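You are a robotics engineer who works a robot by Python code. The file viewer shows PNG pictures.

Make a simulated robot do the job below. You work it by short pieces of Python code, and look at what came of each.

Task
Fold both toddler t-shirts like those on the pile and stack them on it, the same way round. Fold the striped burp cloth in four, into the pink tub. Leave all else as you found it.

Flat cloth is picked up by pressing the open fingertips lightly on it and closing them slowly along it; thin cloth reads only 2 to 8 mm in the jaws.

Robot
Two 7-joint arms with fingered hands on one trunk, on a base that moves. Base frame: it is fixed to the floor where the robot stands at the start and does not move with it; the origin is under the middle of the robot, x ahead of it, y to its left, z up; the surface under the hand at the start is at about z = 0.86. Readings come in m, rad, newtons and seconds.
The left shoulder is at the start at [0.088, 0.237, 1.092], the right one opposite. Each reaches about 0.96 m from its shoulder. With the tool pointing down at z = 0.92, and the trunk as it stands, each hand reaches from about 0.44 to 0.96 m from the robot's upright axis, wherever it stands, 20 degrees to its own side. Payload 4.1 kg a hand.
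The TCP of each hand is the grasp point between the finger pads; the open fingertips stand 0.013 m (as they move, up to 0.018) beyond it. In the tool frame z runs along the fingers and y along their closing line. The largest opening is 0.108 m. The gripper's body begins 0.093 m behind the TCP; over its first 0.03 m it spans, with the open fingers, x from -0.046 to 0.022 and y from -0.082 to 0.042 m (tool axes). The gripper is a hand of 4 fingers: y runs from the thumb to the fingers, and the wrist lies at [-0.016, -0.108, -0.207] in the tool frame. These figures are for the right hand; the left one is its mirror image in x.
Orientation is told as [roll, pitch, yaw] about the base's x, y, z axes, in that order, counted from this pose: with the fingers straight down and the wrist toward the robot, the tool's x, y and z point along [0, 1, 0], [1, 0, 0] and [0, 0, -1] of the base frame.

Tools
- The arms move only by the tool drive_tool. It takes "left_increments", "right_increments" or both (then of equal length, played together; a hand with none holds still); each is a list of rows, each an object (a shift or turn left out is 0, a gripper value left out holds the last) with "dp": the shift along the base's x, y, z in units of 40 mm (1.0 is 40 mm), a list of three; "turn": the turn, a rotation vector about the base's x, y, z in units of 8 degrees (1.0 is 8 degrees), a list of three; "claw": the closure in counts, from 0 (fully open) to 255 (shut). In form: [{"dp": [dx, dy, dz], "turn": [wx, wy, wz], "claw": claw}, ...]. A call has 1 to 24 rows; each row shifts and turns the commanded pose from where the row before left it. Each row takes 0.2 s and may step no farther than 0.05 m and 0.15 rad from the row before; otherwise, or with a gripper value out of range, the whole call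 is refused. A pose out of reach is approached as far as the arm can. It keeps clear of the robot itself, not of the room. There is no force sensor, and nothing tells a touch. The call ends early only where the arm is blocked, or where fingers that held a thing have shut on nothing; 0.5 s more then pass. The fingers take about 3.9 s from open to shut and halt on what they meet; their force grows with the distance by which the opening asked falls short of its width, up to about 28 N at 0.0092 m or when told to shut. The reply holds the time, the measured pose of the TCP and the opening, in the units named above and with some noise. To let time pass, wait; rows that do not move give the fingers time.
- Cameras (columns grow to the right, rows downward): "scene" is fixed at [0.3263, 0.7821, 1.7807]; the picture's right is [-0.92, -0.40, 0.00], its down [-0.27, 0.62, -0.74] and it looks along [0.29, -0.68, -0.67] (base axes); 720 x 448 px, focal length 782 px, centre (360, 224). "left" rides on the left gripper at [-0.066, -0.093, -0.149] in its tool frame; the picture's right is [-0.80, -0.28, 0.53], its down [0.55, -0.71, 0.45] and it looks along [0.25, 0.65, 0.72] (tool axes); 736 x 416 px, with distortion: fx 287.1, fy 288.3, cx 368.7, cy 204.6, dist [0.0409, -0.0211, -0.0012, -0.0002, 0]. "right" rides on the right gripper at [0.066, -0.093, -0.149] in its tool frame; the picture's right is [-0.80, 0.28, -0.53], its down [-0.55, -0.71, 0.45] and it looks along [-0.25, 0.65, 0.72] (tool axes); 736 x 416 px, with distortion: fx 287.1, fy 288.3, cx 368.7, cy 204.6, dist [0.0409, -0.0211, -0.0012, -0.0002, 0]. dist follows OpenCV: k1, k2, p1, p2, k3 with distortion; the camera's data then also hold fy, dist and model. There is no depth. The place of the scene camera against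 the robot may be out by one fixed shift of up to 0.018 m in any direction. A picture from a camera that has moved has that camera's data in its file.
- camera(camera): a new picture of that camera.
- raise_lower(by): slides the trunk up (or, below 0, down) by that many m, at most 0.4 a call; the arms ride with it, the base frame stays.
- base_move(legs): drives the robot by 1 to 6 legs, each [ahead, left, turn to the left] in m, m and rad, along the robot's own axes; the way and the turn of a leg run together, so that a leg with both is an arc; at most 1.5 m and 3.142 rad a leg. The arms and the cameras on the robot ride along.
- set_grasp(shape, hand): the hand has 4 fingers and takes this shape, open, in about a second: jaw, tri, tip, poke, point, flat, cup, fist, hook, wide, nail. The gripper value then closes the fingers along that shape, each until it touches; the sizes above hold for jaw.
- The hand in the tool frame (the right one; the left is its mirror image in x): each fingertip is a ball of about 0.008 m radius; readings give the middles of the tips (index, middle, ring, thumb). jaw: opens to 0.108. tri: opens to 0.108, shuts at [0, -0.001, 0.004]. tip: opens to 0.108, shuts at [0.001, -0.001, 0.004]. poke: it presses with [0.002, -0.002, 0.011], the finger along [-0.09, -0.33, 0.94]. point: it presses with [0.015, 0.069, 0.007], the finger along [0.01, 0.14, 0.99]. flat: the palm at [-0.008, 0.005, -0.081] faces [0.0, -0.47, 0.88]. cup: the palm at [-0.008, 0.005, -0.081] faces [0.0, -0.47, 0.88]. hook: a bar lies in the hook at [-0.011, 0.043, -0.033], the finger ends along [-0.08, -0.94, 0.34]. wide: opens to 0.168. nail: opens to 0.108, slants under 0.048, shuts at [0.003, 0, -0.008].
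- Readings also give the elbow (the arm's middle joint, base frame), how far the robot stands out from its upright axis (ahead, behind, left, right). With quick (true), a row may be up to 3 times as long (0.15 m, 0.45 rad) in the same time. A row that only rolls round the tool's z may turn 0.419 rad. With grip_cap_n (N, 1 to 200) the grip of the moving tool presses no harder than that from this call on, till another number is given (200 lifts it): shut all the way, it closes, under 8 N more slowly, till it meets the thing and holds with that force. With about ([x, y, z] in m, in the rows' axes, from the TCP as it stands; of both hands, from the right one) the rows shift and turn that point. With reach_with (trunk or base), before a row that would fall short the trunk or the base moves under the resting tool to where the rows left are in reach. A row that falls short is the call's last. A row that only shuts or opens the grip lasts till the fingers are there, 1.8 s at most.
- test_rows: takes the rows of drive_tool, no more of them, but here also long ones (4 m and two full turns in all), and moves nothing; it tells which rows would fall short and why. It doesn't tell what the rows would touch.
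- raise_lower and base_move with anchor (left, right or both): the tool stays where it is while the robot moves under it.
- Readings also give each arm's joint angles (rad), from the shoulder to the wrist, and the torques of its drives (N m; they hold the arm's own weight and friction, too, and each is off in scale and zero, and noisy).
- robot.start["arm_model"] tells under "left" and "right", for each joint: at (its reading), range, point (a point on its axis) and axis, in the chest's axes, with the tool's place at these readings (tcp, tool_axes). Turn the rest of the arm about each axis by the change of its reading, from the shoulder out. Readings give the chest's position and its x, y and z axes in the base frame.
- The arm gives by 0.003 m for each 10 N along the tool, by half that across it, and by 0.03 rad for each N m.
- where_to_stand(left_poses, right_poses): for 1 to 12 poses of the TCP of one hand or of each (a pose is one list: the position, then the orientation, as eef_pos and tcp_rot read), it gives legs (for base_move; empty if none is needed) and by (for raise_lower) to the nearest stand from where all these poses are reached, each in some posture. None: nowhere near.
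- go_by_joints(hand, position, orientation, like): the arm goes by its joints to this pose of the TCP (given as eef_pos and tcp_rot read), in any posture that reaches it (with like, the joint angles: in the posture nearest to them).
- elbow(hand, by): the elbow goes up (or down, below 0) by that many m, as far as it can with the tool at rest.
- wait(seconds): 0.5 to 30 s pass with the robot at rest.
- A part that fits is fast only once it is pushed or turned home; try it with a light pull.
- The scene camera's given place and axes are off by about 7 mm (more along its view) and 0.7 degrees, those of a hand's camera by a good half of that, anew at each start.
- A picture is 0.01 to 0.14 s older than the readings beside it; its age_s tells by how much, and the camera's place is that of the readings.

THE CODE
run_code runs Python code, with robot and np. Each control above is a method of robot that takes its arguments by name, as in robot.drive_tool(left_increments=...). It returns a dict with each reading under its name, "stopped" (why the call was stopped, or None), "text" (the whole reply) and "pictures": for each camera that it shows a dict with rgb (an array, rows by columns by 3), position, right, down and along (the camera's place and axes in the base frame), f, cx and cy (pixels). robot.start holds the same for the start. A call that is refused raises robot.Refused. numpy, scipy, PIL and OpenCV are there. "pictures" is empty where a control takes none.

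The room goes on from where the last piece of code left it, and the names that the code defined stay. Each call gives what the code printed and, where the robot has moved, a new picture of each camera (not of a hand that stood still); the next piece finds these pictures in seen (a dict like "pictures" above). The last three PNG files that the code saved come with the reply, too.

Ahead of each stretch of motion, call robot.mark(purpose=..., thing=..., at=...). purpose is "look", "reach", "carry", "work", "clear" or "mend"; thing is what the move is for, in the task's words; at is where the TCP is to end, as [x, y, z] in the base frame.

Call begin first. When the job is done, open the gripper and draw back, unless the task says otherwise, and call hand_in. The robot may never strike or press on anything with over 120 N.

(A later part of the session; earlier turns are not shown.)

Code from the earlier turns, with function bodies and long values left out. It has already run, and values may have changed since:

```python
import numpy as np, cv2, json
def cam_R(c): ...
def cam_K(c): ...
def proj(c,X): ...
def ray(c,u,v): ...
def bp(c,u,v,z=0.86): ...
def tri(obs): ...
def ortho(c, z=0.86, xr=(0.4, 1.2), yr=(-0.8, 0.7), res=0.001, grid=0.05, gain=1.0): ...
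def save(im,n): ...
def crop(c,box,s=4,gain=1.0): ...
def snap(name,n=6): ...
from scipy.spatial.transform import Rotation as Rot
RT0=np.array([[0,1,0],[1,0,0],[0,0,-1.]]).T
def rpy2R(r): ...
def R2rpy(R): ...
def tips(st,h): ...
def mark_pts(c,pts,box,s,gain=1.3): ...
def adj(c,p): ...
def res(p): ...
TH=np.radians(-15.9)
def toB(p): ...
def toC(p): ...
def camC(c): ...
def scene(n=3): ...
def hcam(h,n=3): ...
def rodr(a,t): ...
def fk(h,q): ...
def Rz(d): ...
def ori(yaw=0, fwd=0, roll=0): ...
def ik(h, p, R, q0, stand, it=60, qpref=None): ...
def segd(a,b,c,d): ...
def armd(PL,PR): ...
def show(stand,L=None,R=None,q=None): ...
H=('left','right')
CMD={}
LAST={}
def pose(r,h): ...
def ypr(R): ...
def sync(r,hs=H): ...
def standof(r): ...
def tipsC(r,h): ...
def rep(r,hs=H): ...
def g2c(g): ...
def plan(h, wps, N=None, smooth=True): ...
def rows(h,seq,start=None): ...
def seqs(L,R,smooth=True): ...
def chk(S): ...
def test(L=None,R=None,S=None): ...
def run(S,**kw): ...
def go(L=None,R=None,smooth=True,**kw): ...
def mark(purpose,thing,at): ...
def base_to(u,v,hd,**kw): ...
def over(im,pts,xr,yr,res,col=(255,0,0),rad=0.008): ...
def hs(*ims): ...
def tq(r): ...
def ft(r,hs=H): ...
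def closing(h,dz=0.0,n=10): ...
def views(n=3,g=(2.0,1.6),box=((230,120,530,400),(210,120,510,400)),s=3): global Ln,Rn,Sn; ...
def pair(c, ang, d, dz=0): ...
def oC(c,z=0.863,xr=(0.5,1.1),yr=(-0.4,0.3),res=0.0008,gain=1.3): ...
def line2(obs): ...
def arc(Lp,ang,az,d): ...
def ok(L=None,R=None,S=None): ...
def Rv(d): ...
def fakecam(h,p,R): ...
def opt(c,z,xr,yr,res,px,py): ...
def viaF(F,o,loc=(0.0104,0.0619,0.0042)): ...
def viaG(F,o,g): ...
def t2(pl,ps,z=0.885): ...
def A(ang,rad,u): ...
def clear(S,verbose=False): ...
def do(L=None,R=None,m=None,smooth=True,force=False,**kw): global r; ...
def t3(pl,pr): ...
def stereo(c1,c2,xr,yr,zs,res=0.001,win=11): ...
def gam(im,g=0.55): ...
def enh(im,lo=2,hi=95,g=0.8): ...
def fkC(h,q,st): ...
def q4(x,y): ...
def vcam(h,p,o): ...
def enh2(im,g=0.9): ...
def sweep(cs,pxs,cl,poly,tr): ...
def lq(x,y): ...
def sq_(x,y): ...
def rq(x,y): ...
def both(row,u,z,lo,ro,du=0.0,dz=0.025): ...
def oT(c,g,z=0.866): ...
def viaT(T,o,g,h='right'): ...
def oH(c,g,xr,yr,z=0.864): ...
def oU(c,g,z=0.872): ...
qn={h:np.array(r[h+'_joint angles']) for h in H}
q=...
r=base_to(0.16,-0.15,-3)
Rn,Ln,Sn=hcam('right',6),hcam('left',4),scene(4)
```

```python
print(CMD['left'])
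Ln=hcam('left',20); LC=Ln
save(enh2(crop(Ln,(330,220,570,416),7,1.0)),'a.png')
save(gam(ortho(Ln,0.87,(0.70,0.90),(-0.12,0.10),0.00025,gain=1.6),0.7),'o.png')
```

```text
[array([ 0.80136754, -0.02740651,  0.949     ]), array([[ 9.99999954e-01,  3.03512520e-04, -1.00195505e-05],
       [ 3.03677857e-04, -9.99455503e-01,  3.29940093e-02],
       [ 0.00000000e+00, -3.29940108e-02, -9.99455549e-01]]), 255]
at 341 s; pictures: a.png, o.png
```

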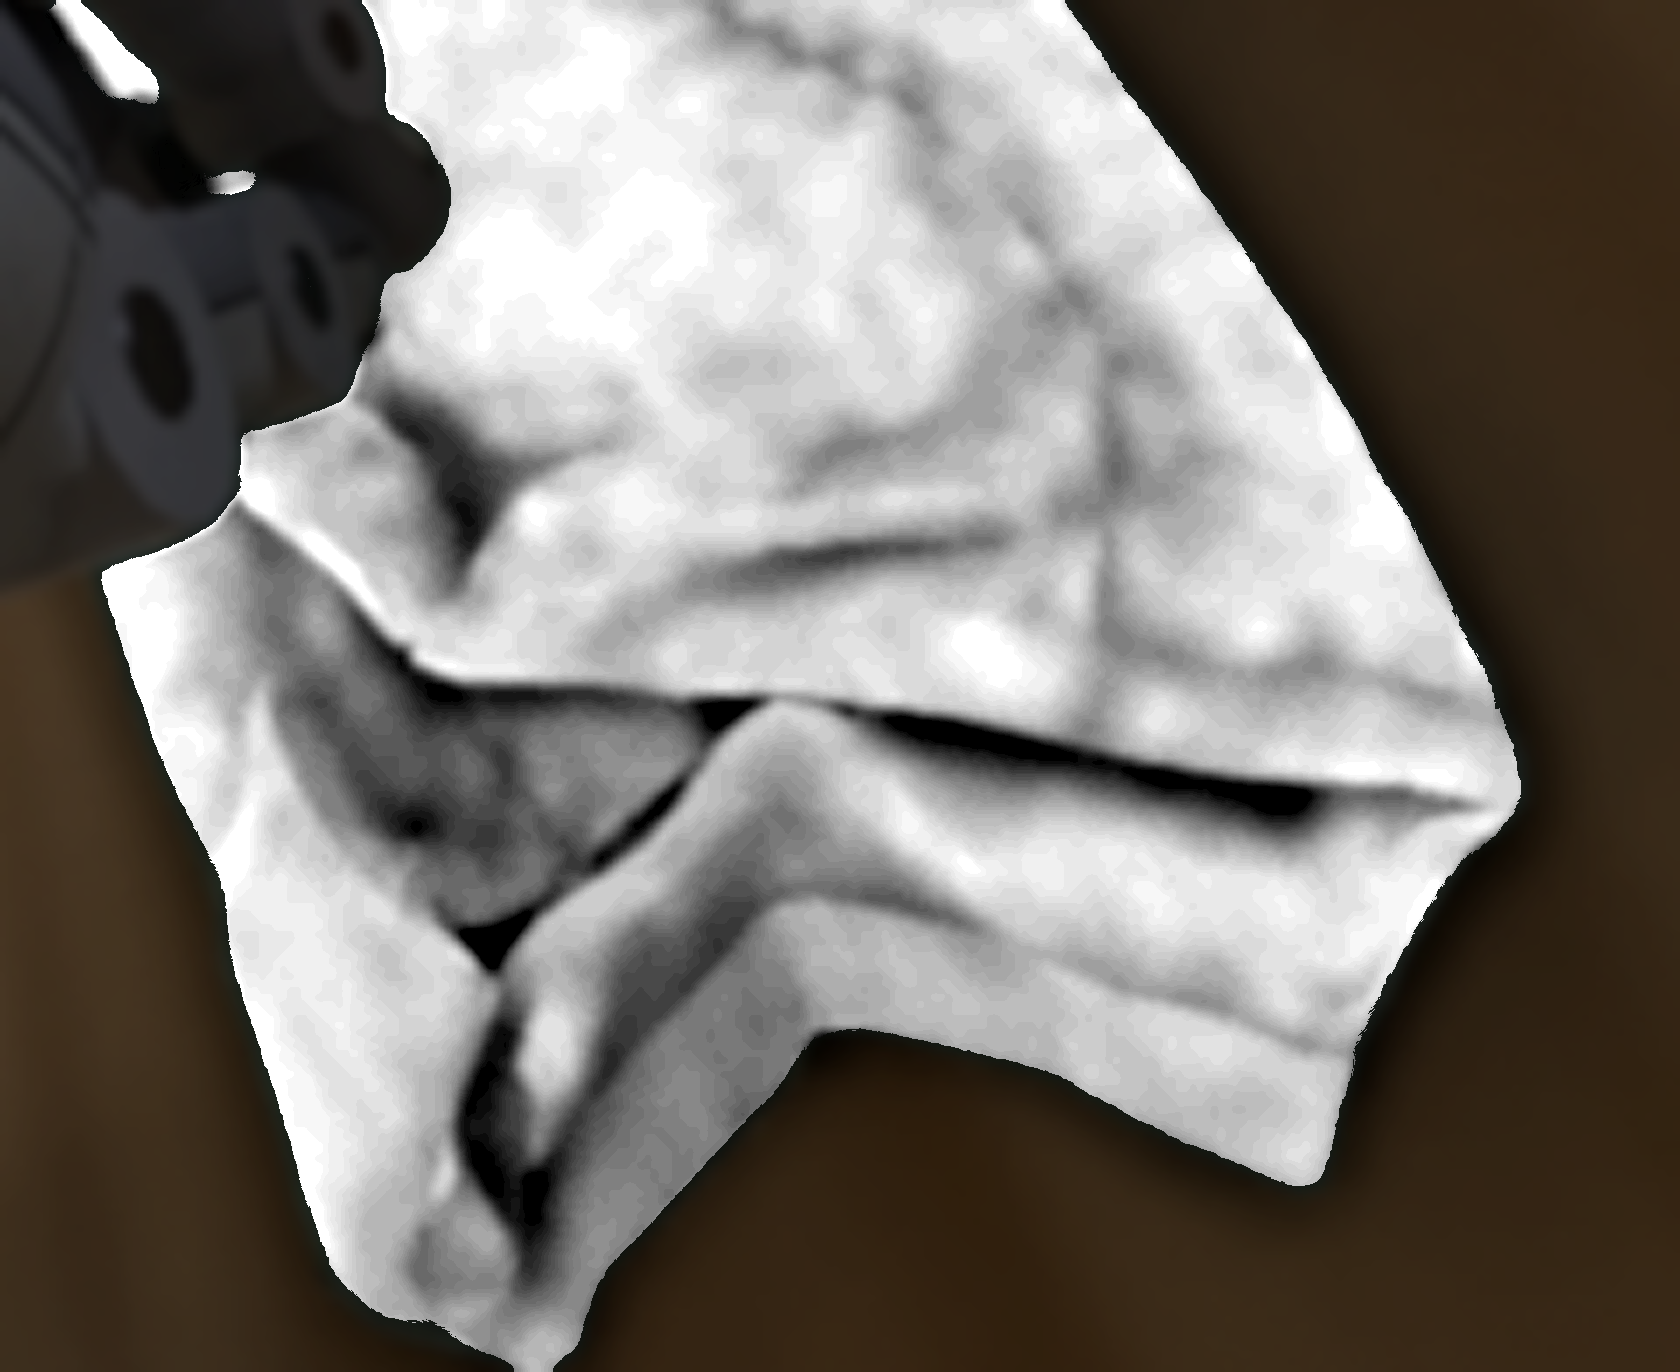

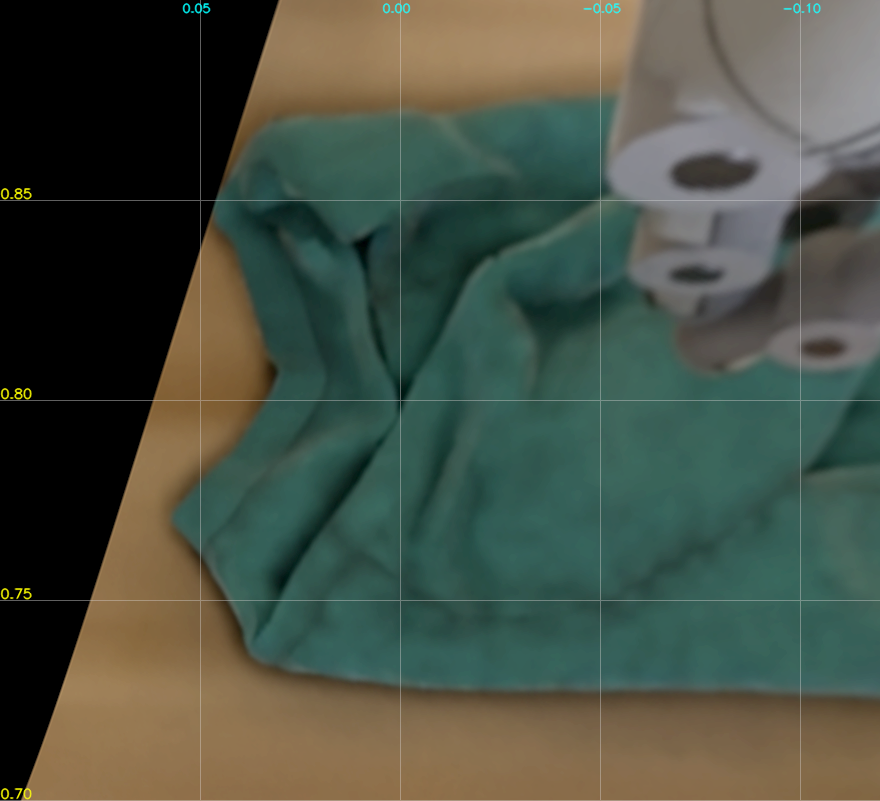

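```python
do(L=[(5,(0.803,0.012,0.92),(-90,6,0),0.03),(7,(0.803,0.015,0.895),None,0.037),(11,(0.803,0.015,0.8717),None,None)],m=('mend','teal t-shirt'))
views(3,g=(2.4,2.2)); print(np.round(tipsC(r,'left'),3)); La=Ln
do(L=[(5,(0.803,0.014,0.8715),(-90,10,0),0.02),(8,(0.803,0.013,0.8712),(-90,13,0),0.011),(10,(0.803,0.012,0.8695),(-90,16,0),0.0),(13,None,None,None)])
Ln=hcam('left',5); print(np.round(tipsC(r,'left'),3))
save(hs(gam(crop(La,(260,170,520,400),3,1.8),0.7),gam(crop(Ln,(260,170,520,400),3,1.8),0.7)),'h.png')
```

```text
t 344.1 stopped: None stand [ 0.159 -0.154 -3.638  1.255]
  left [0.8029 0.0151 0.8758] [-90.    5.9  -0. ] d [-0.1  0.1  4.1] gap 0.037 tipz [0.8652 0.8668 0.8695 0.8623] q [ 0.79  0.9  -0.83  1.62  1.75 -1.08 -0.93] elb [0.52 0.32 1.11]
[[ 0.794 -0.012  0.873]
 [ 0.813 -0.011  0.875]
 [ 0.831 -0.012  0.877]
 [ 0.805  0.041  0.87 ]]
t 347.2 stopped: None stand [ 0.159 -0.154 -3.638  1.255]
  left [0.803  0.0127 0.8733] [-90.1  16.3   0.3] d [-0.   0.7  3.8] gap 0.0022 tipz [0.8641 0.8658 0.866  0.8702] q [ 0.72  0.88 -0.72  1.54  1.91 -1.08 -1.11] elb [0.51 0.32 1.09]
[[ 0.796 -0.     0.872]
 [ 0.814  0.012  0.874]
 [ 0.83   0.009  0.874]
 [ 0.799  0.008  0.878]]
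at 347 s; pictures: scene, left, h.png
```

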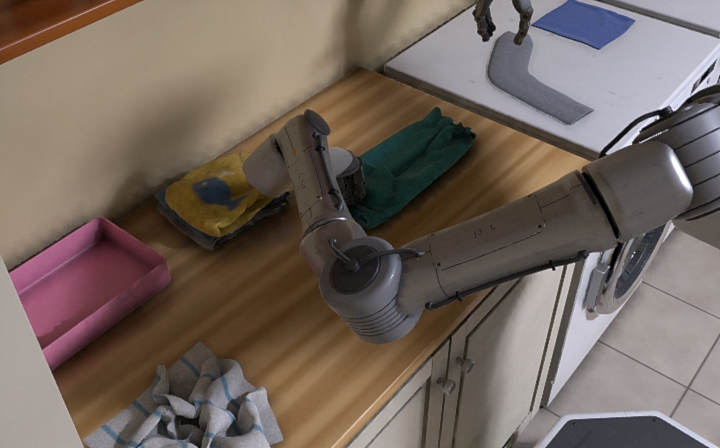

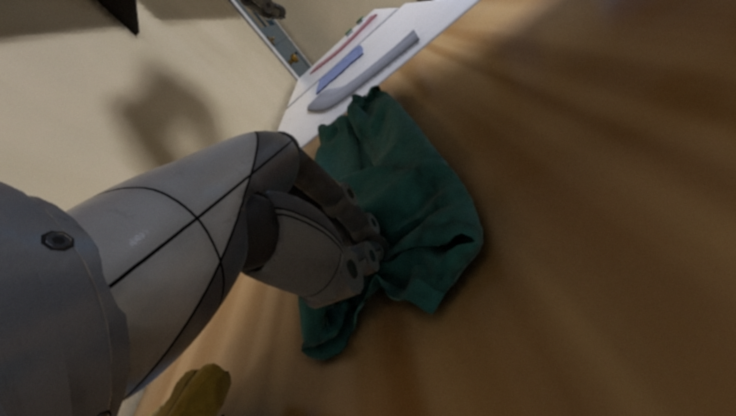

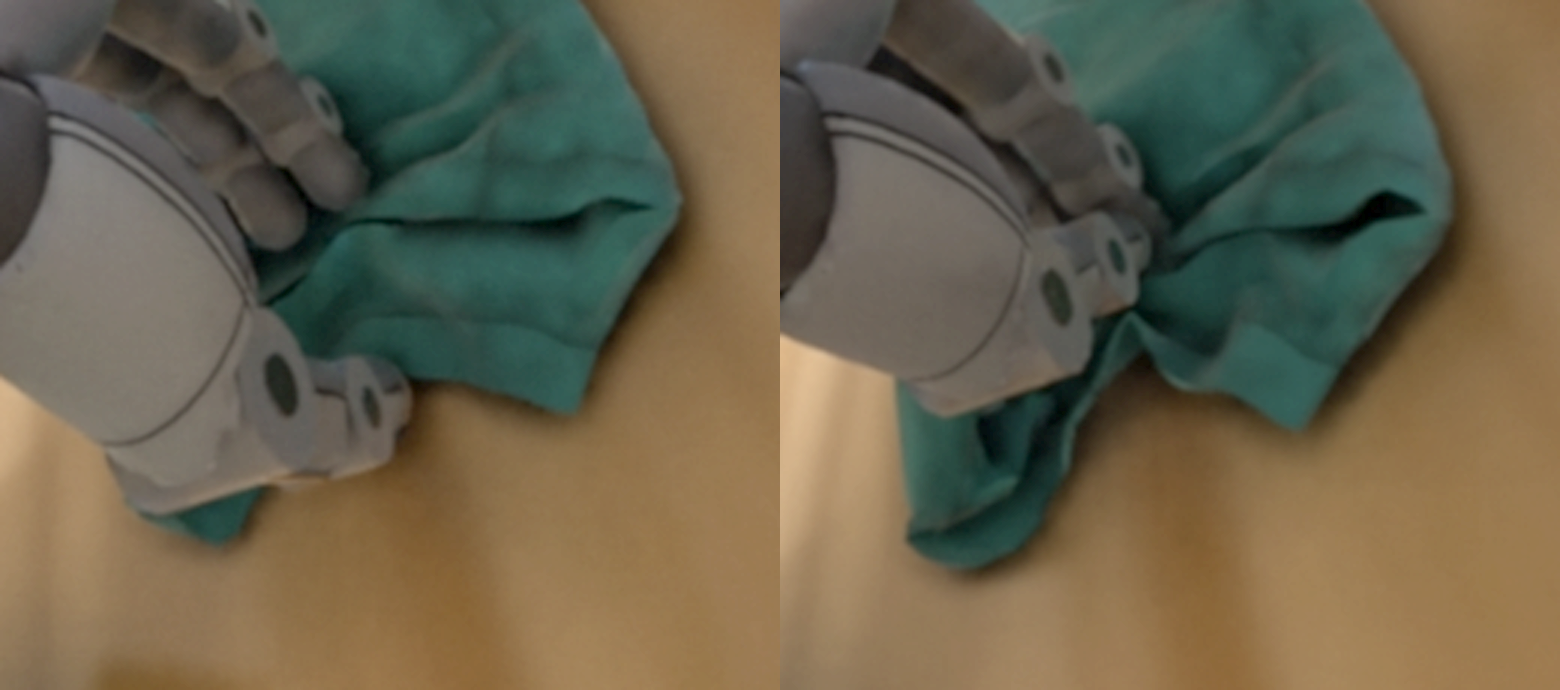

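```python
do(L=[(5,(0.803,0.008,0.905),(-90,13,0),None)],m=('work','teal t-shirt'))
Ln=hcam('left',6); print(np.round(tipsC(r,'left'),3)); print(r['left_fingertips'])
save(gam(crop(Ln,(260,150,560,416),4,1.8),0.7),'h.png')
```

```text
t 349.0 stopped: None stand [ 0.159 -0.154 -3.638  1.255]
  left [0.803  0.0079 0.9051] [-90.   13.1   0.2] d [-0.  -0.1  0.1] gap 0.0 tipz [0.8936 0.8986 0.8973 0.9002] q [ 0.77  0.92 -0.75  1.62  1.87 -1.07 -0.99] elb [0.51 0.33 1.12]
[[ 0.794 -0.005  0.902]
 [ 0.813  0.009  0.907]
 [ 0.829  0.004  0.905]
 [ 0.799  0.002  0.908]]
[[-0.0089, 0.0113, 0.0062], [0.0098, -0.0009, -0.0017], [0.0263, 0.0036, 0.0007], [-0.0044, 0.0065, -0.0017]]
at 349 s; pictures: scene, left, h.png
```

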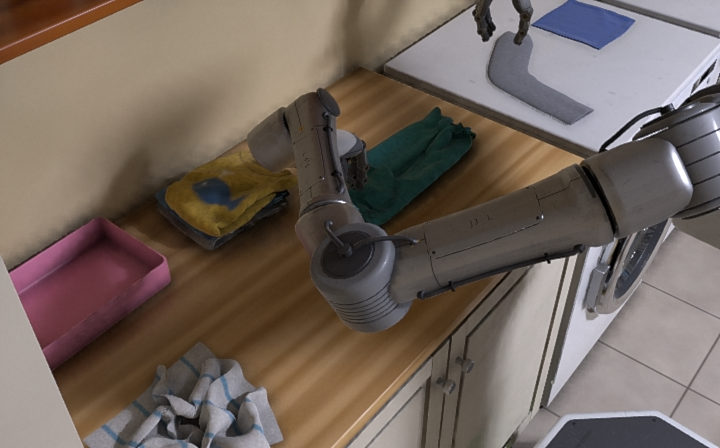

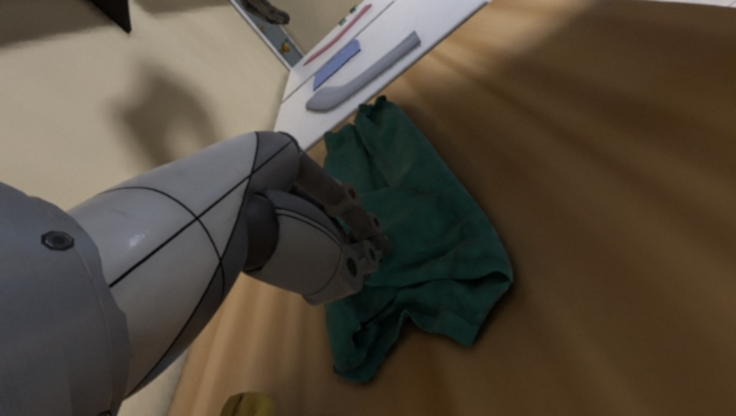

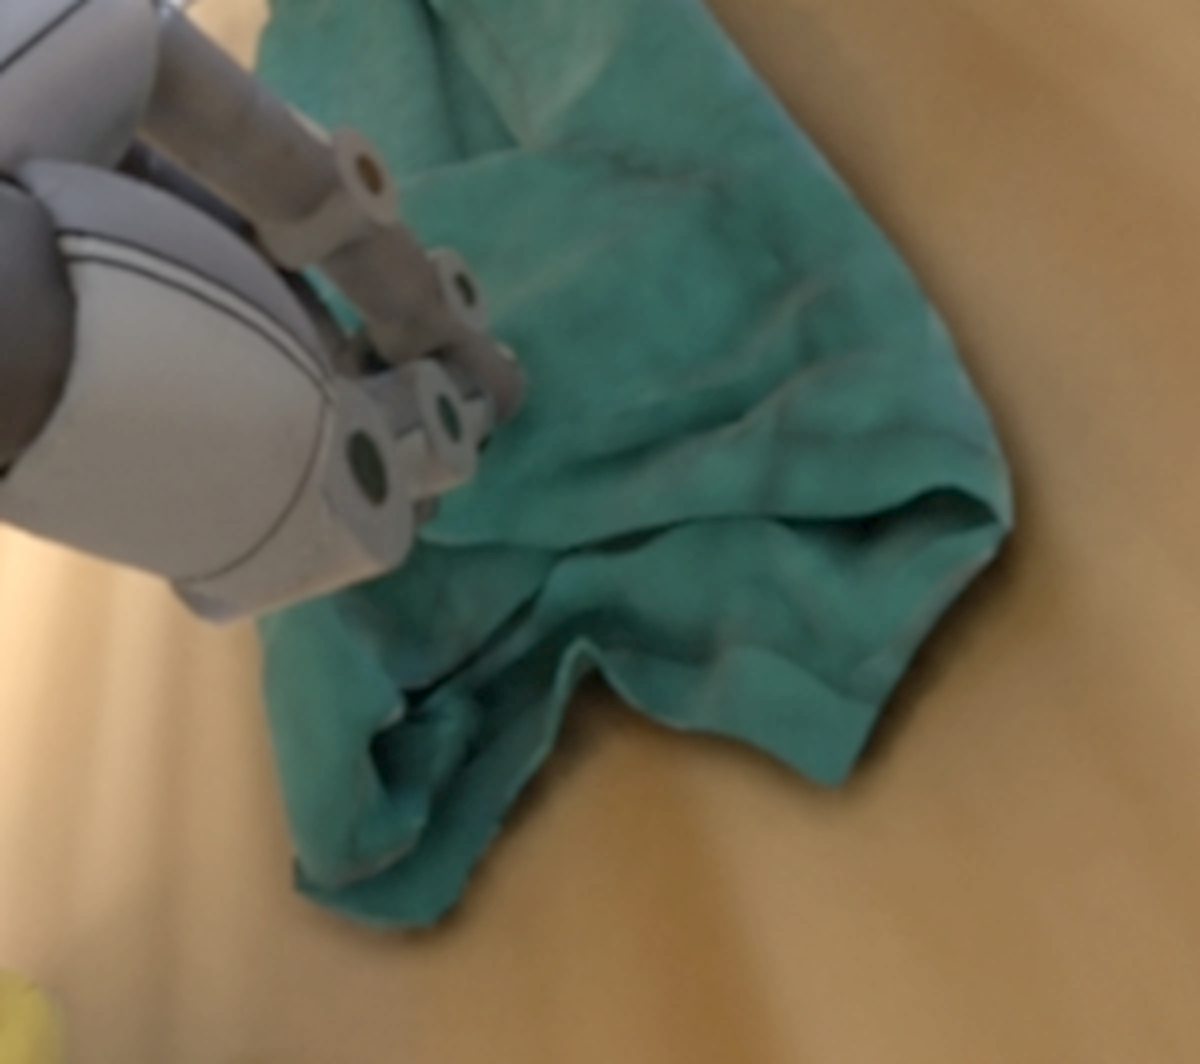

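```python
qn={h:np.array(LAST['r'][h+'_joint angles']) for h in H}; st=standof(LAST['r']); print(st,np.round(qn['right'],2))
PL,_=fkC('left',qn['left'],st)
for tp,to in [((0.70,-0.25,1.02),(60,0,0)),((0.66,-0.3,1.03),(45,0,0)),((0.73,-0.15,1.0),(80,0,0))]:
    q1,e1,e2,P=ik('right',tp,ori(*to),np.array([1.1,0.9,-0.9,1.8,1.4,-1.2,0.0]),st); print(tp,to,np.round(q1,2),round(e1,4))
    for t in np.linspace(0,1,9):
        P,Rt=fkC('right',qn['right']*(1-t)+q1*t,st); print('  ',np.round(P[3],2),np.round(P[5],2),np.round(P[7],2),armd(PL,P))
q={'left':qn['left'],'right':q1}
q=show(st,((0.856,0.018,0.874),(-90,4,-8)),((0.75,0.02,0.872),(90,0,8)),q)
q=show(st,((0.856,-0.12,1.01),(-90,-10,-8)),((0.75,-0.12,1.01),(90,12,8)),q)
q=show(st,((0.856,-0.275,0.91),(-90,-30,-8)),((0.75,-0.275,0.91),(90,30,8)),q)
save(gam(ortho(Ln,0.87,(0.70,0.90),(-0.10,0.10),0.00025,gain=1.6),0.7),'o.png')
```

```text
(np.float64(0.15896875882508982), np.float64(-0.15435444184606556), np.float64(-3.6378608139610735), 1.2549) [ 1.85  1.19 -1.98  1.85 -1.79  0.68 -2.18]
(0.7, -0.25, 1.02) (60, 0, 0) [ 1.01  0.91 -0.99  2.21  1.16 -1.1   0.35] 0.0
   [ 0.47 -0.66  1.42] [ 0.65 -0.44  1.26] [ 0.75 -0.41  1.04] [0.63 0.56 0.58 0.43]
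   [ 0.49 -0.65  1.4 ] [ 0.64 -0.4   1.26] [ 0.71 -0.26  1.08] [0.6  0.43 0.55 0.32]
   [ 0.5  -0.65  1.37] [ 0.64 -0.37  1.27] [ 0.71 -0.17  1.17] [0.58 0.35 0.54 0.31]
   [ 0.51 -0.65  1.34] [ 0.64 -0.35  1.28] [ 0.74 -0.14  1.24] [0.57 0.34 0.53 0.33]
   [ 0.51 -0.65  1.31] [ 0.65 -0.34  1.29] [ 0.79 -0.16  1.27] [0.56 0.37 0.53 0.36]
   [ 0.52 -0.65  1.27] [ 0.65 -0.34  1.28] [ 0.84 -0.2   1.24] [0.55 0.39 0.52 0.37]
   [ 0.51 -0.65  1.24] [ 0.66 -0.35  1.27] [ 0.84 -0.24  1.17] [0.55 0.4  0.52 0.35]
   [ 0.51 -0.65  1.21] [ 0.66 -0.35  1.25] [ 0.79 -0.25  1.08] [0.55 0.4  0.5  0.3 ]
   [ 0.5  -0.65  1.17] [ 0.66 -0.35  1.23] [ 0.7  -0.25  1.02] [0.54 0.42 0.49 0.29]
(0.66, -0.3, 1.03) (45, 0, 0) [ 0.88  1.03 -0.9   2.42  0.99 -1.21  0.66] 0.0
   [ 0.47 -0.66  1.42] [ 0.65 -0.44  1.26] [ 0.75 -0.41  1.04] [0.63 0.56 0.58 0.43]
   [ 0.48 -0.66  1.39] [ 0.64 -0.4   1.26] [ 0.7  -0.26  1.08] [0.6  0.43 0.55 0.32]
   [ 0.49 -0.66  1.36] [ 0.62 -0.38  1.26] [ 0.69 -0.17  1.17] [0.59 0.36 0.54 0.32]
   [ 0.49 -0.67  1.33] [ 0.61 -0.36  1.27] [ 0.72 -0.15  1.25] [0.58 0.36 0.54 0.35]
   [ 0.49 -0.67  1.3 ] [ 0.61 -0.36  1.28] [ 0.76 -0.18  1.28] [0.58 0.39 0.54 0.38]
   [ 0.49 -0.68  1.26] [ 0.61 -0.36  1.28] [ 0.8  -0.23  1.24] [0.58 0.41 0.55 0.39]
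   [ 0.48 -0.68  1.23] [ 0.61 -0.37  1.27] [ 0.8  -0.27  1.17] [0.59 0.43 0.55 0.37]
   [ 0.47 -0.69  1.2 ] [ 0.61 -0.38  1.26] [ 0.75 -0.29  1.09] [0.59 0.45 0.55 0.35]
   [ 0.45 -0.69  1.16] [ 0.59 -0.39  1.24] [ 0.66 -0.3   1.03] [0.6  0.48 0.55 0.35]
(0.73, -0.15, 1.0) (80, 0, 0) [ 1.14  0.65 -1.06  1.92  1.37 -1.08 -0.05] 0.0
   [ 0.47 -0.66  1.42] [ 0.65 -0.44  1.26] [ 0.75 -0.41  1.04] [0.63 0.56 0.58 0.43]
   [ 0.49 -0.64  1.4 ] [ 0.66 -0.39  1.26] [ 0.72 -0.26  1.08] [0.59 0.42 0.54 0.32]
   [ 0.51 -0.63  1.37] [ 0.66 -0.35  1.28] [ 0.72 -0.15  1.17] [0.56 0.33 0.52 0.29]
   [ 0.53 -0.62  1.34] [ 0.67 -0.32  1.29] [ 0.77 -0.11  1.25] [0.53 0.31 0.51 0.31]
   [ 0.55 -0.61  1.31] [ 0.69 -0.3   1.29] [ 0.83 -0.12  1.28] [0.51 0.33 0.49 0.33]
   [ 0.56 -0.6   1.28] [ 0.7  -0.29  1.28] [ 0.89 -0.15  1.24] [0.5  0.35 0.47 0.34]
   [ 0.56 -0.58  1.24] [ 0.72 -0.28  1.26] [ 0.89 -0.17  1.15] [0.48 0.34 0.45 0.3 ]
   [ 0.56 -0.57  1.2 ] [ 0.73 -0.27  1.24] [ 0.84 -0.17  1.06] [0.46 0.32 0.43 0.23]
   [ 0.56 -0.56  1.17] [ 0.73 -0.26  1.21] [ 0.73 -0.15  1.  ] [0.44 0.33 0.4  0.19]
  left ((0.856, 0.018, 0.874), (-90, 4, -8)) err 0.000 0.0 [ 0.95  0.71 -0.8   1.12  1.81 -1.34 -1.09] elbow [0.58 0.24 1.12] wrist [0.9  0.14 1.07]
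  right ((0.75, 0.02, 0.872), (90, 0, 8)) err 0.000 0.0 [ 1.2   0.1  -1.17  1.16  1.56 -1.01 -0.49] elbow [ 0.58 -0.35  1.12] wrist [ 0.79 -0.09  1.07]
   dist [0.25 0.23 0.21 0.1 ]
  left ((0.856, -0.12, 1.01), (-90, -10, -8)) err 0.000 0.0 [ 1.28  0.6  -0.99  1.28  1.72 -1.4  -0.59] elbow [0.63 0.16 1.21] wrist [ 0.9  -0.05  1.23]
  right ((0.75, -0.12, 1.01), (90, 12, 8)) err 0.000 0.0 [ 1.11  0.54 -0.9   1.64  1.74 -1.12 -0.49] elbow [ 0.57 -0.52  1.14] wrist [ 0.79 -0.27  1.19]
   dist [0.25 0.23 0.21 0.1 ]
  left ((0.856, -0.275, 0.91), (-90, -30, -8)) err 0.033 2.5 [ 1.44 -0.02 -1.25  0.48  1.56 -1.4  -0.66] elbow [ 0.61 -0.08  1.2 ] wrist [ 0.9  -0.25  1.14]
  right ((0.75, -0.275, 0.91), (90, 30, 8)) err 0.000 0.0 [ 0.73  0.64 -0.59  1.45  2.01 -1.27 -1.1 ] elbow [ 0.48 -0.6   1.05] wrist [ 0.79 -0.47  1.03]
   dist [0.26 0.24 0.24 0.11]
at 349 s; pictures: o.png
```

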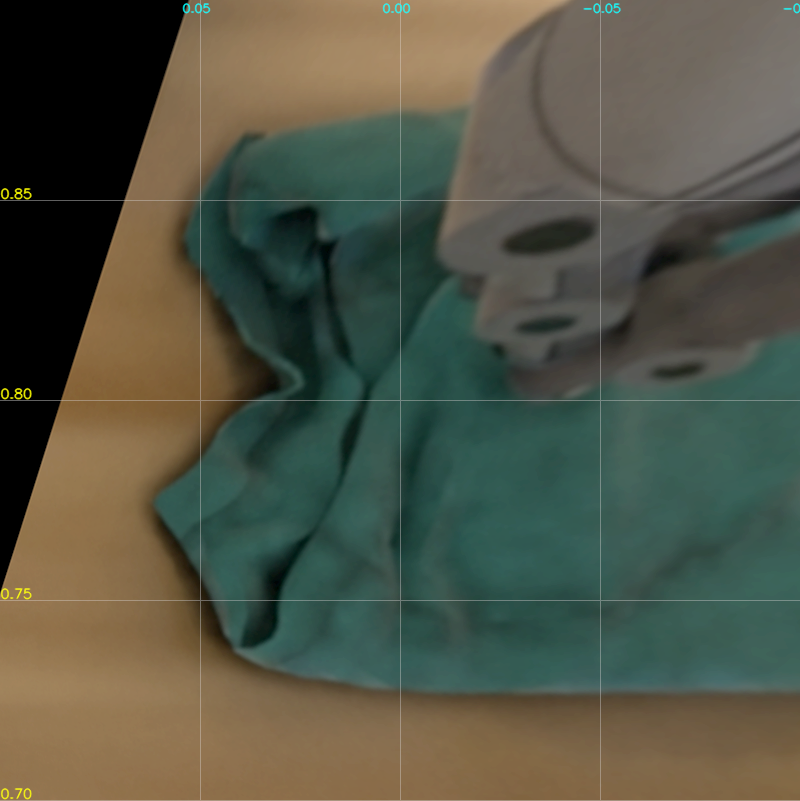

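```python
def joints_to(h,p,o,like):
    global r
    Rb=Rz(np.degrees(TH))@ori(*o)@RT0.T
    r=robot.go_by_joints(hand=h,position=[float(x) for x in toB(np.array(p))],orientation=[float(x) for x in Rot.from_matrix(Rb).as_euler('xyz')],like=[float(x) for x in like]); sync(r,[h]); rep(r,[h])
# check the conversion on the present poses
for h in H:
    p,R=pose(LAST['r'],h); print(np.round(toB(p),4),np.round(Rot.from_matrix(Rz(np.degrees(TH))@R@RT0.T).as_euler('xyz'),3),LAST['r'][h+'_eef_pos'],LAST['r'][h+'_tcp_rot'])
tp,to=(0.69,-0.25,1.02),(60,0,0)
q1,e1,e2,P=ik('right',tp,ori(*to),np.array([1.1,0.9,-0.9,1.8,1.4,-1.2,0.0]),st)
p,R=pose(LAST['r'],'left')
assert np.allclose(Rot.from_matrix(Rz(np.degrees(TH))@R@RT0.T).as_euler('xyz'),LAST['r']['left_tcp_rot'],atol=0.01)
mark('mend','teal t-shirt',(0.752,0.017,0.873))
joints_to('right',tp,to,q1)
q={'left':qn['left'],'right':np.array(r['right_joint angles'])}
for o in [(-90,-20,-3),(-80,-25,-3),(-75,-30,0)]: show(st,((0.856,-0.265,0.91),o),((0.75,-0.265,0.91),(90,30,-8)),q)
```

```text
[ 0.7744 -0.2124  0.9051] [ 0.004 -0.229 -1.848] [0.7744, -0.2124, 0.9051] [0.004, -0.229, -1.848]
[ 0.6223 -0.5928  1.0391] [-0.003  0.054 -0.106] [0.6223, -0.5928, 1.0391] [-0.003, 0.054, -0.106]
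t 351.5 stopped: stopped (left hand): the held thing left the tool; the commanded pose is now the measured one stand [ 0.159 -0.154 -3.638  1.254]
  right [ 0.7917 -0.1667  1.1661] [ 108.3  -48.9 -111.7] d [0. 0. 0.] gap 0.0448 tipz [1.1311 1.1434 1.152  1.1839] q [ 1.25  1.02 -1.48  2.09 -0.26 -0.26 -0.76] elb [ 0.52 -0.65  1.25]
  left ((0.856, -0.265, 0.91), (-90, -20, -3)) err 0.000 0.0 [ 1.35  0.15 -1.16  0.86  1.5  -1.29 -0.59] elbow [ 0.62 -0.01  1.18] wrist [ 0.88 -0.23  1.14]
  right ((0.75, -0.265, 0.91), (90, 30, -8)) err 0.000 0.0 [ 1.28  0.94 -1.94  1.63  0.45  0.57  0.58] elbow [ 0.52 -0.64  1.23] wrist [ 0.74 -0.46  1.04]
   dist [0.29 0.25 0.25 0.11]
  left ((0.856, -0.265, 0.91), (-80, -25, -3)) err 0.000 0.0 [ 1.38  0.11 -1.2   0.8   1.46 -1.31 -0.4 ] elbow [ 0.62 -0.03  1.19] wrist [ 0.88 -0.25  1.14]
  right ((0.75, -0.265, 0.91), (90, 30, -8)) err 0.000 0.0 [ 1.28  0.94 -1.94  1.63  0.45  0.57  0.58] elbow [ 0.52 -0.64  1.23] wrist [ 0.74 -0.46  1.04]
   dist [0.28 0.25 0.24 0.11]
  left ((0.856, -0.265, 0.91), (-75, -30, 0)) err 0.000 0.0 [ 1.4   0.06 -1.25  0.75  1.41 -1.34 -0.32] elbow [ 0.62 -0.05  1.19] wrist [ 0.87 -0.27  1.14]
  right ((0.75, -0.265, 0.91), (90, 30, -8)) err 0.000 0.0 [ 1.28  0.94 -1.94  1.63  0.45  0.57  0.58] elbow [ 0.52 -0.64  1.23] wrist [ 0.74 -0.46  1.04]
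   dist [0.26 0.23 0.23 0.11]
at 351 s; pictures: scene, right
```

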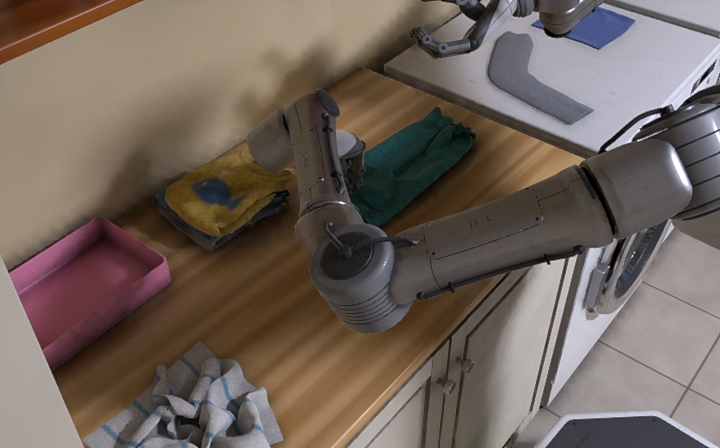

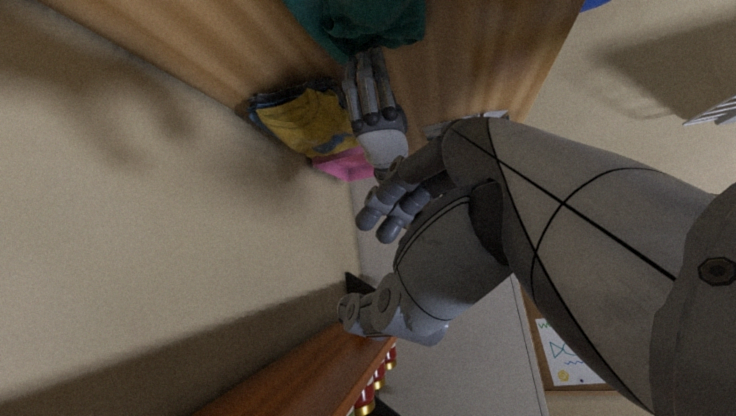

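```python
sync(r); qn={h:np.array(r[h+'_joint angles']) for h in H}
tp,to=(0.72,-0.17,1.0),(80,5,-4)
q1,e1,e2,P=ik('right',tp,ori(*to),np.array([1.1,0.9,-0.9,1.8,1.4,-1.2,0.0]),st); print(np.round(q1,2),e1)
mx=0
for t in np.linspace(0,1,7):
    P,Rt=fkC('right',qn['right']*(1-t)+q1*t,st); print('  ',np.round(P[3],2),np.round(P[5],2),np.round(P[7],2),armd(PL,P)); mx=max(mx,P[7][0] if P[7][2]>1.2 else 0)
assert mx<0.84
joints_to('right',tp,to,q1)
Rn=hcam('right',10)
save(gam(ortho(Rn,0.872,(0.70,0.90),(-0.10,0.10),0.00025,gain=2.2),0.7),'o.png')
```

```text
[ 1.05  0.73 -1.03  2.04  1.27 -1.   -0.05] 3.4023583985204336e-16
   [ 0.51 -0.66  1.25] [ 0.63 -0.35  1.21] [ 0.78 -0.18  1.17] [0.55 0.34 0.49 0.3 ]
   [ 0.52 -0.65  1.23] [ 0.65 -0.34  1.22] [ 0.82 -0.19  1.16] [0.53 0.35 0.48 0.31]
   [ 0.52 -0.64  1.22] [ 0.66 -0.33  1.22] [ 0.83 -0.2   1.13] [0.52 0.35 0.47 0.3 ]
   [ 0.53 -0.63  1.2 ] [ 0.68 -0.32  1.22] [ 0.83 -0.2   1.09] [0.51 0.35 0.46 0.28]
   [ 0.53 -0.62  1.18] [ 0.69 -0.31  1.21] [ 0.81 -0.2   1.05] [0.5  0.35 0.45 0.24]
   [ 0.54 -0.61  1.17] [ 0.7  -0.3   1.21] [ 0.77 -0.19  1.02] [0.49 0.35 0.44 0.22]
   [ 0.54 -0.59  1.15] [ 0.7  -0.29  1.2 ] [ 0.72 -0.17  1.  ] [0.47 0.35 0.42 0.21]
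t 353.9 stopped: None stand [ 0.159 -0.154 -3.638  1.255]
  right [ 0.72   -0.1689  1.0003] [79.9  5.  -3.9] d [0. 0. 0.] gap 0.0448 tipz [0.9905 0.9907 0.9962 0.9867] q [ 1.04  0.76 -1.02  2.09  1.25 -1.   -0.02] elb [ 0.54 -0.6   1.15]
at 354 s; pictures: scene, right, o.png
```

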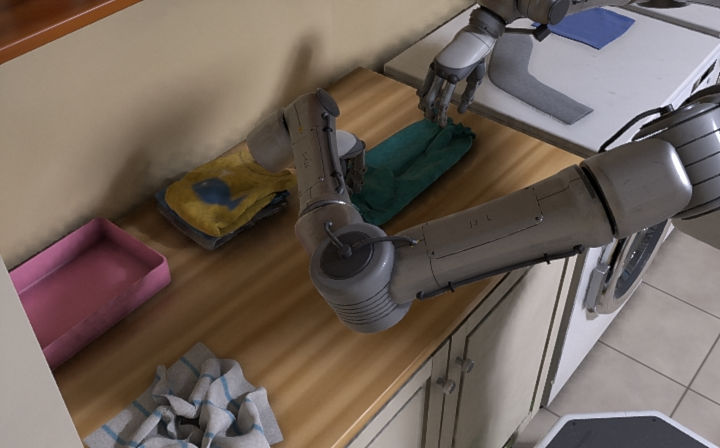

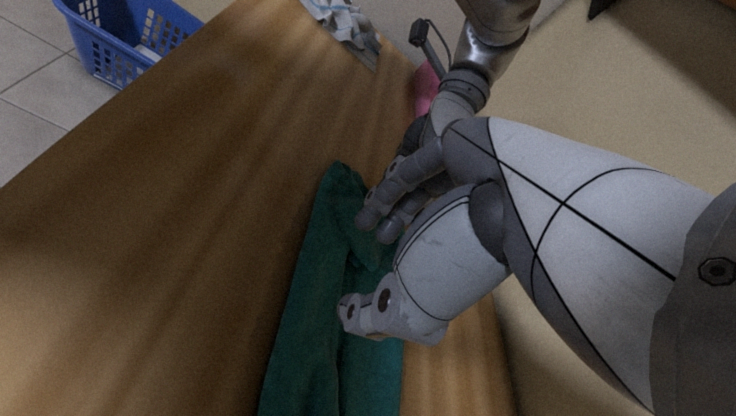

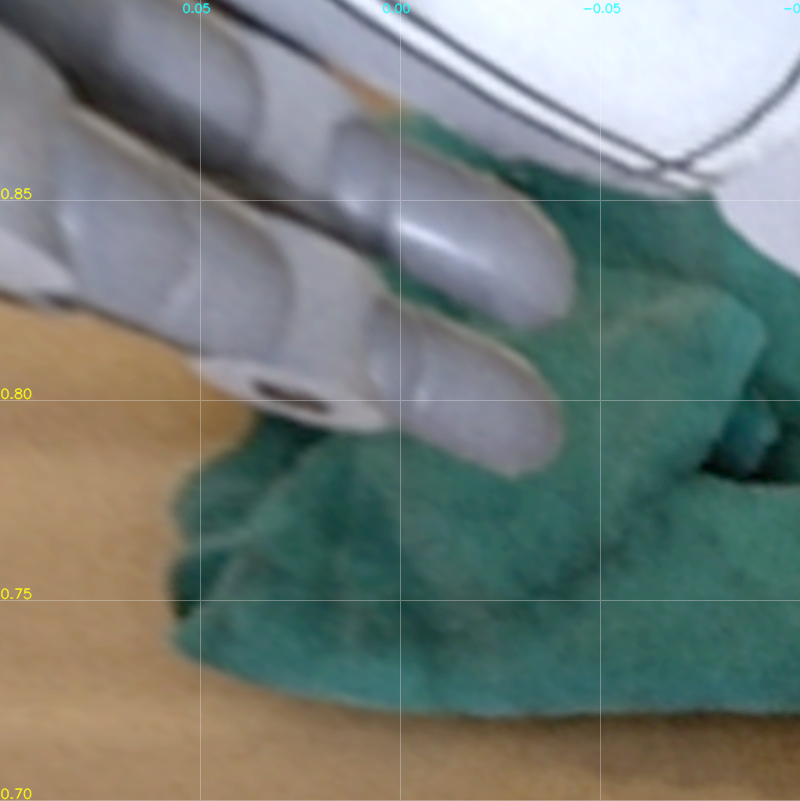

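```python
do(L=[(3,(0.815,0.01,0.925),(-90,8,-3),0.015),(9,(0.857,0.02,0.915),(-90,4,-4),0.044),(15,(0.857,0.02,0.871),None,None)],
   R=[(9,(0.75,0.018,0.925),(92,2,-8),0.044),(15,(0.751,0.02,0.871),None,None)],m=('mend','teal t-shirt'))
views(4,g=(2.6,2.2)); print(np.round(tipsC(r,'left'),3),np.round(tipsC(r,'right'),3))
```

```text
t 357.4 stopped: None stand [ 0.159 -0.154 -3.638  1.255]
  left [0.857  0.0198 0.8751] [-90.    3.9  -3.8] d [-0.  -0.2  4.1] gap 0.0427 tipz [0.865  0.8639 0.8671 0.8617] q [ 0.92  0.77 -0.83  1.28  1.8  -1.24 -1.04] elb [0.57 0.27 1.12]
  right [0.751  0.02   0.8751] [92.2  1.8 -8.4] d [-0.  -0.   4.1] gap 0.0458 tipz [0.8629 0.8647 0.871  0.8635] q [ 1.11  0.22 -1.24  1.5   1.15 -0.88 -0.3 ] elb [ 0.58 -0.4   1.1 ]
[[ 0.848 -0.01   0.873]
 [ 0.867 -0.01   0.872]
 [ 0.884 -0.01   0.875]
 [ 0.859  0.05   0.87 ]] [[ 0.742  0.05   0.871]
 [ 0.761  0.05   0.873]
 [ 0.778  0.051  0.879]
 [ 0.756 -0.01   0.871]]
at 357 s; pictures: scene, right, left, h.png
```

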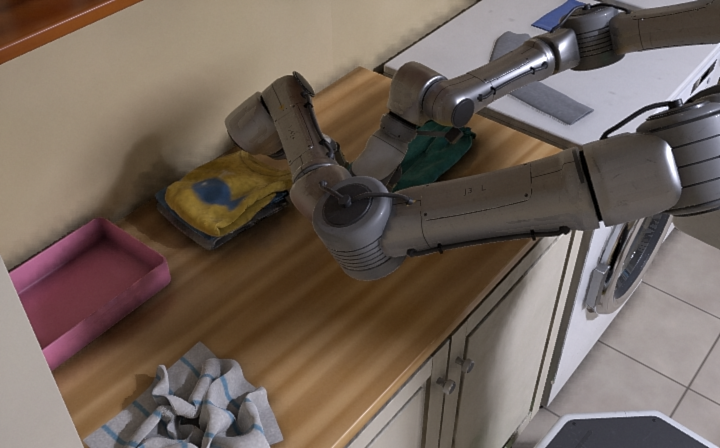

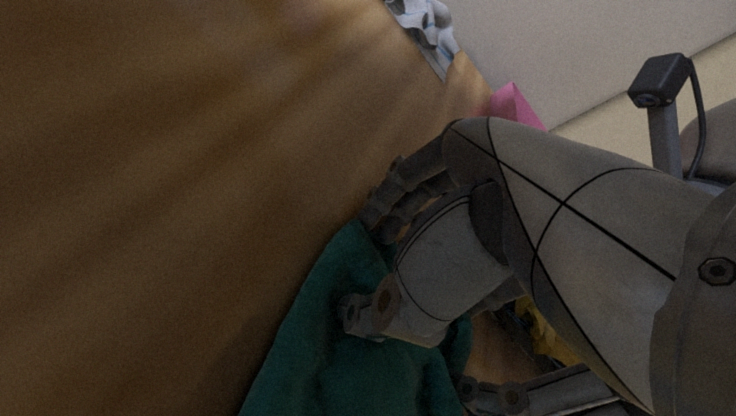

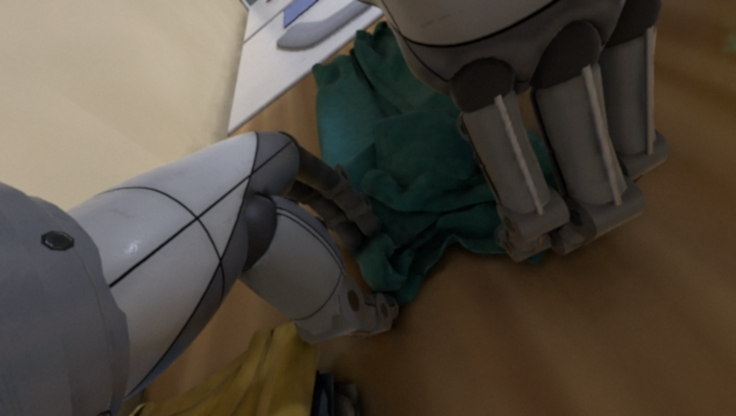

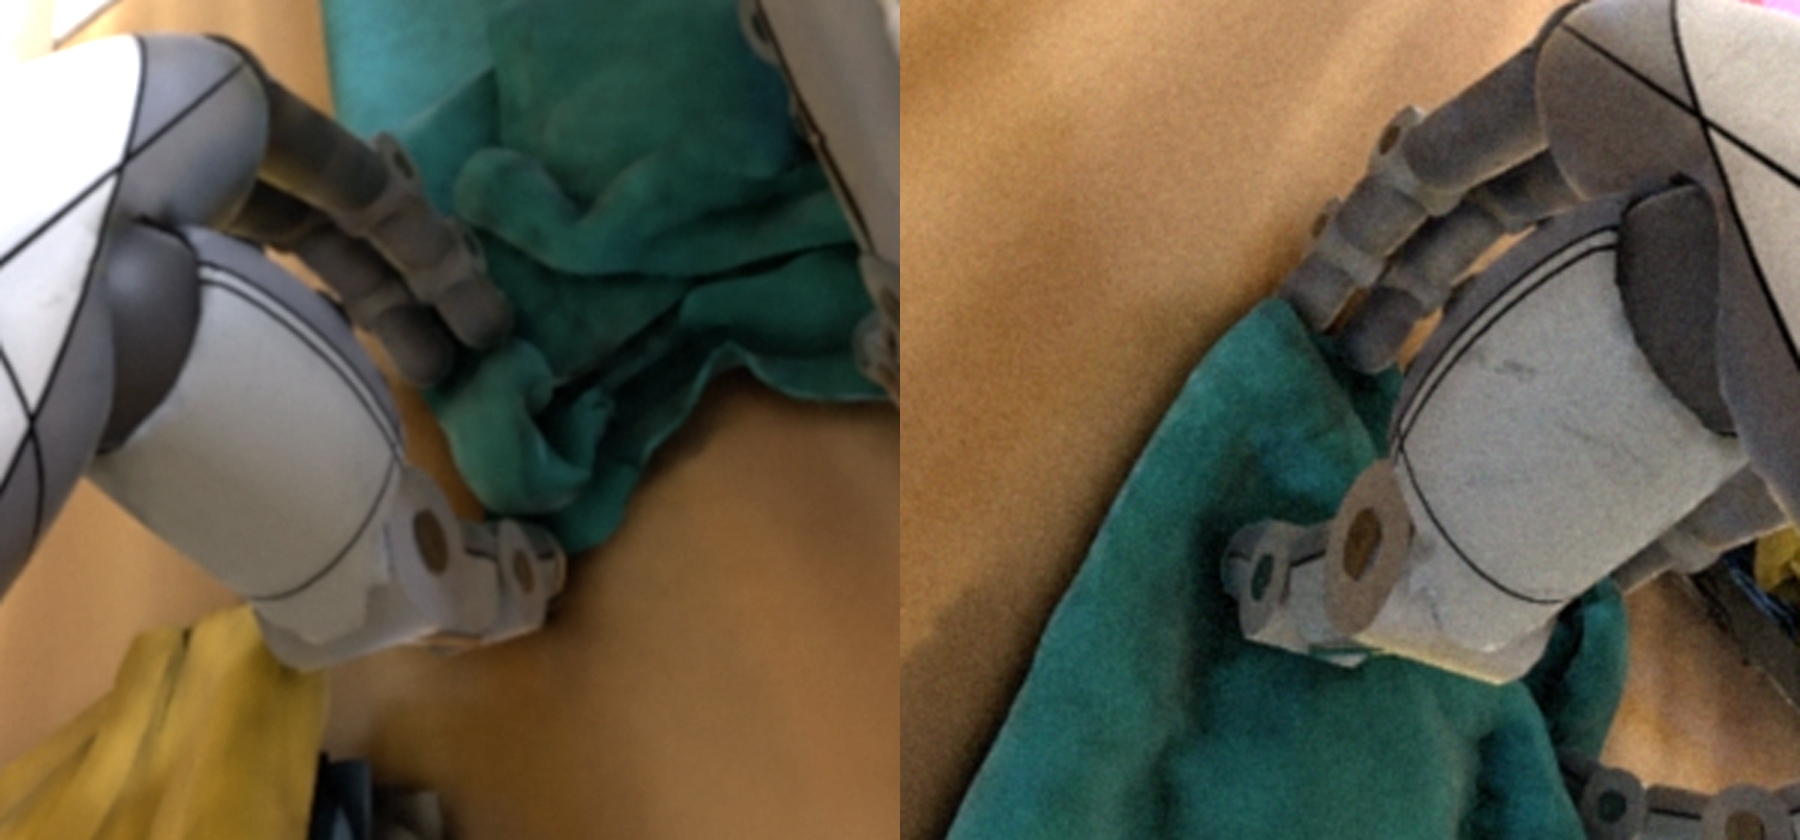

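```python
do(L=[(8,(0.857,0.016,0.8712),(-90,6,-4),0.013),(10,None,None,0.0),(13,None,None,None)],
   R=[(8,(0.751,0.015,0.8712),(92,4,-8),0.013),(10,None,None,0.0),(13,None,None,None)],m=('mend','teal t-shirt'))
views(4,g=(2.6,2.2)); print(np.round(tipsC(r,'left'),3),np.round(tipsC(r,'right'),3))
```

```text
t 360.6 stopped: None stand [ 0.159 -0.154 -3.638  1.255]
  left [0.8572 0.0156 0.874 ] [-89.9   6.2  -4.1] d [ 0.2 -0.4  2.8] gap 0.0096 tipz [0.8643 0.8633 0.865  0.8663] q [ 0.92  0.76 -0.81  1.26  1.82 -1.24 -1.07] elb [0.57 0.26 1.12]
  right [0.7512 0.0156 0.8737] [92.1  4.  -8. ] d [0.2 0.6 2.5] gap 0.0058 tipz [0.8603 0.8646 0.8698 0.8652] q [ 1.09  0.24 -1.23  1.52  1.16 -0.85 -0.32] elb [ 0.58 -0.41  1.09]
[[0.851 0.001 0.872]
 [0.866 0.002 0.871]
 [0.884 0.007 0.873]
 [0.856 0.019 0.874]] [[0.739 0.026 0.868]
 [0.761 0.026 0.873]
 [0.777 0.022 0.878]
 [0.75  0.013 0.873]]
at 361 s; pictures: scene, right, left, h.png
```

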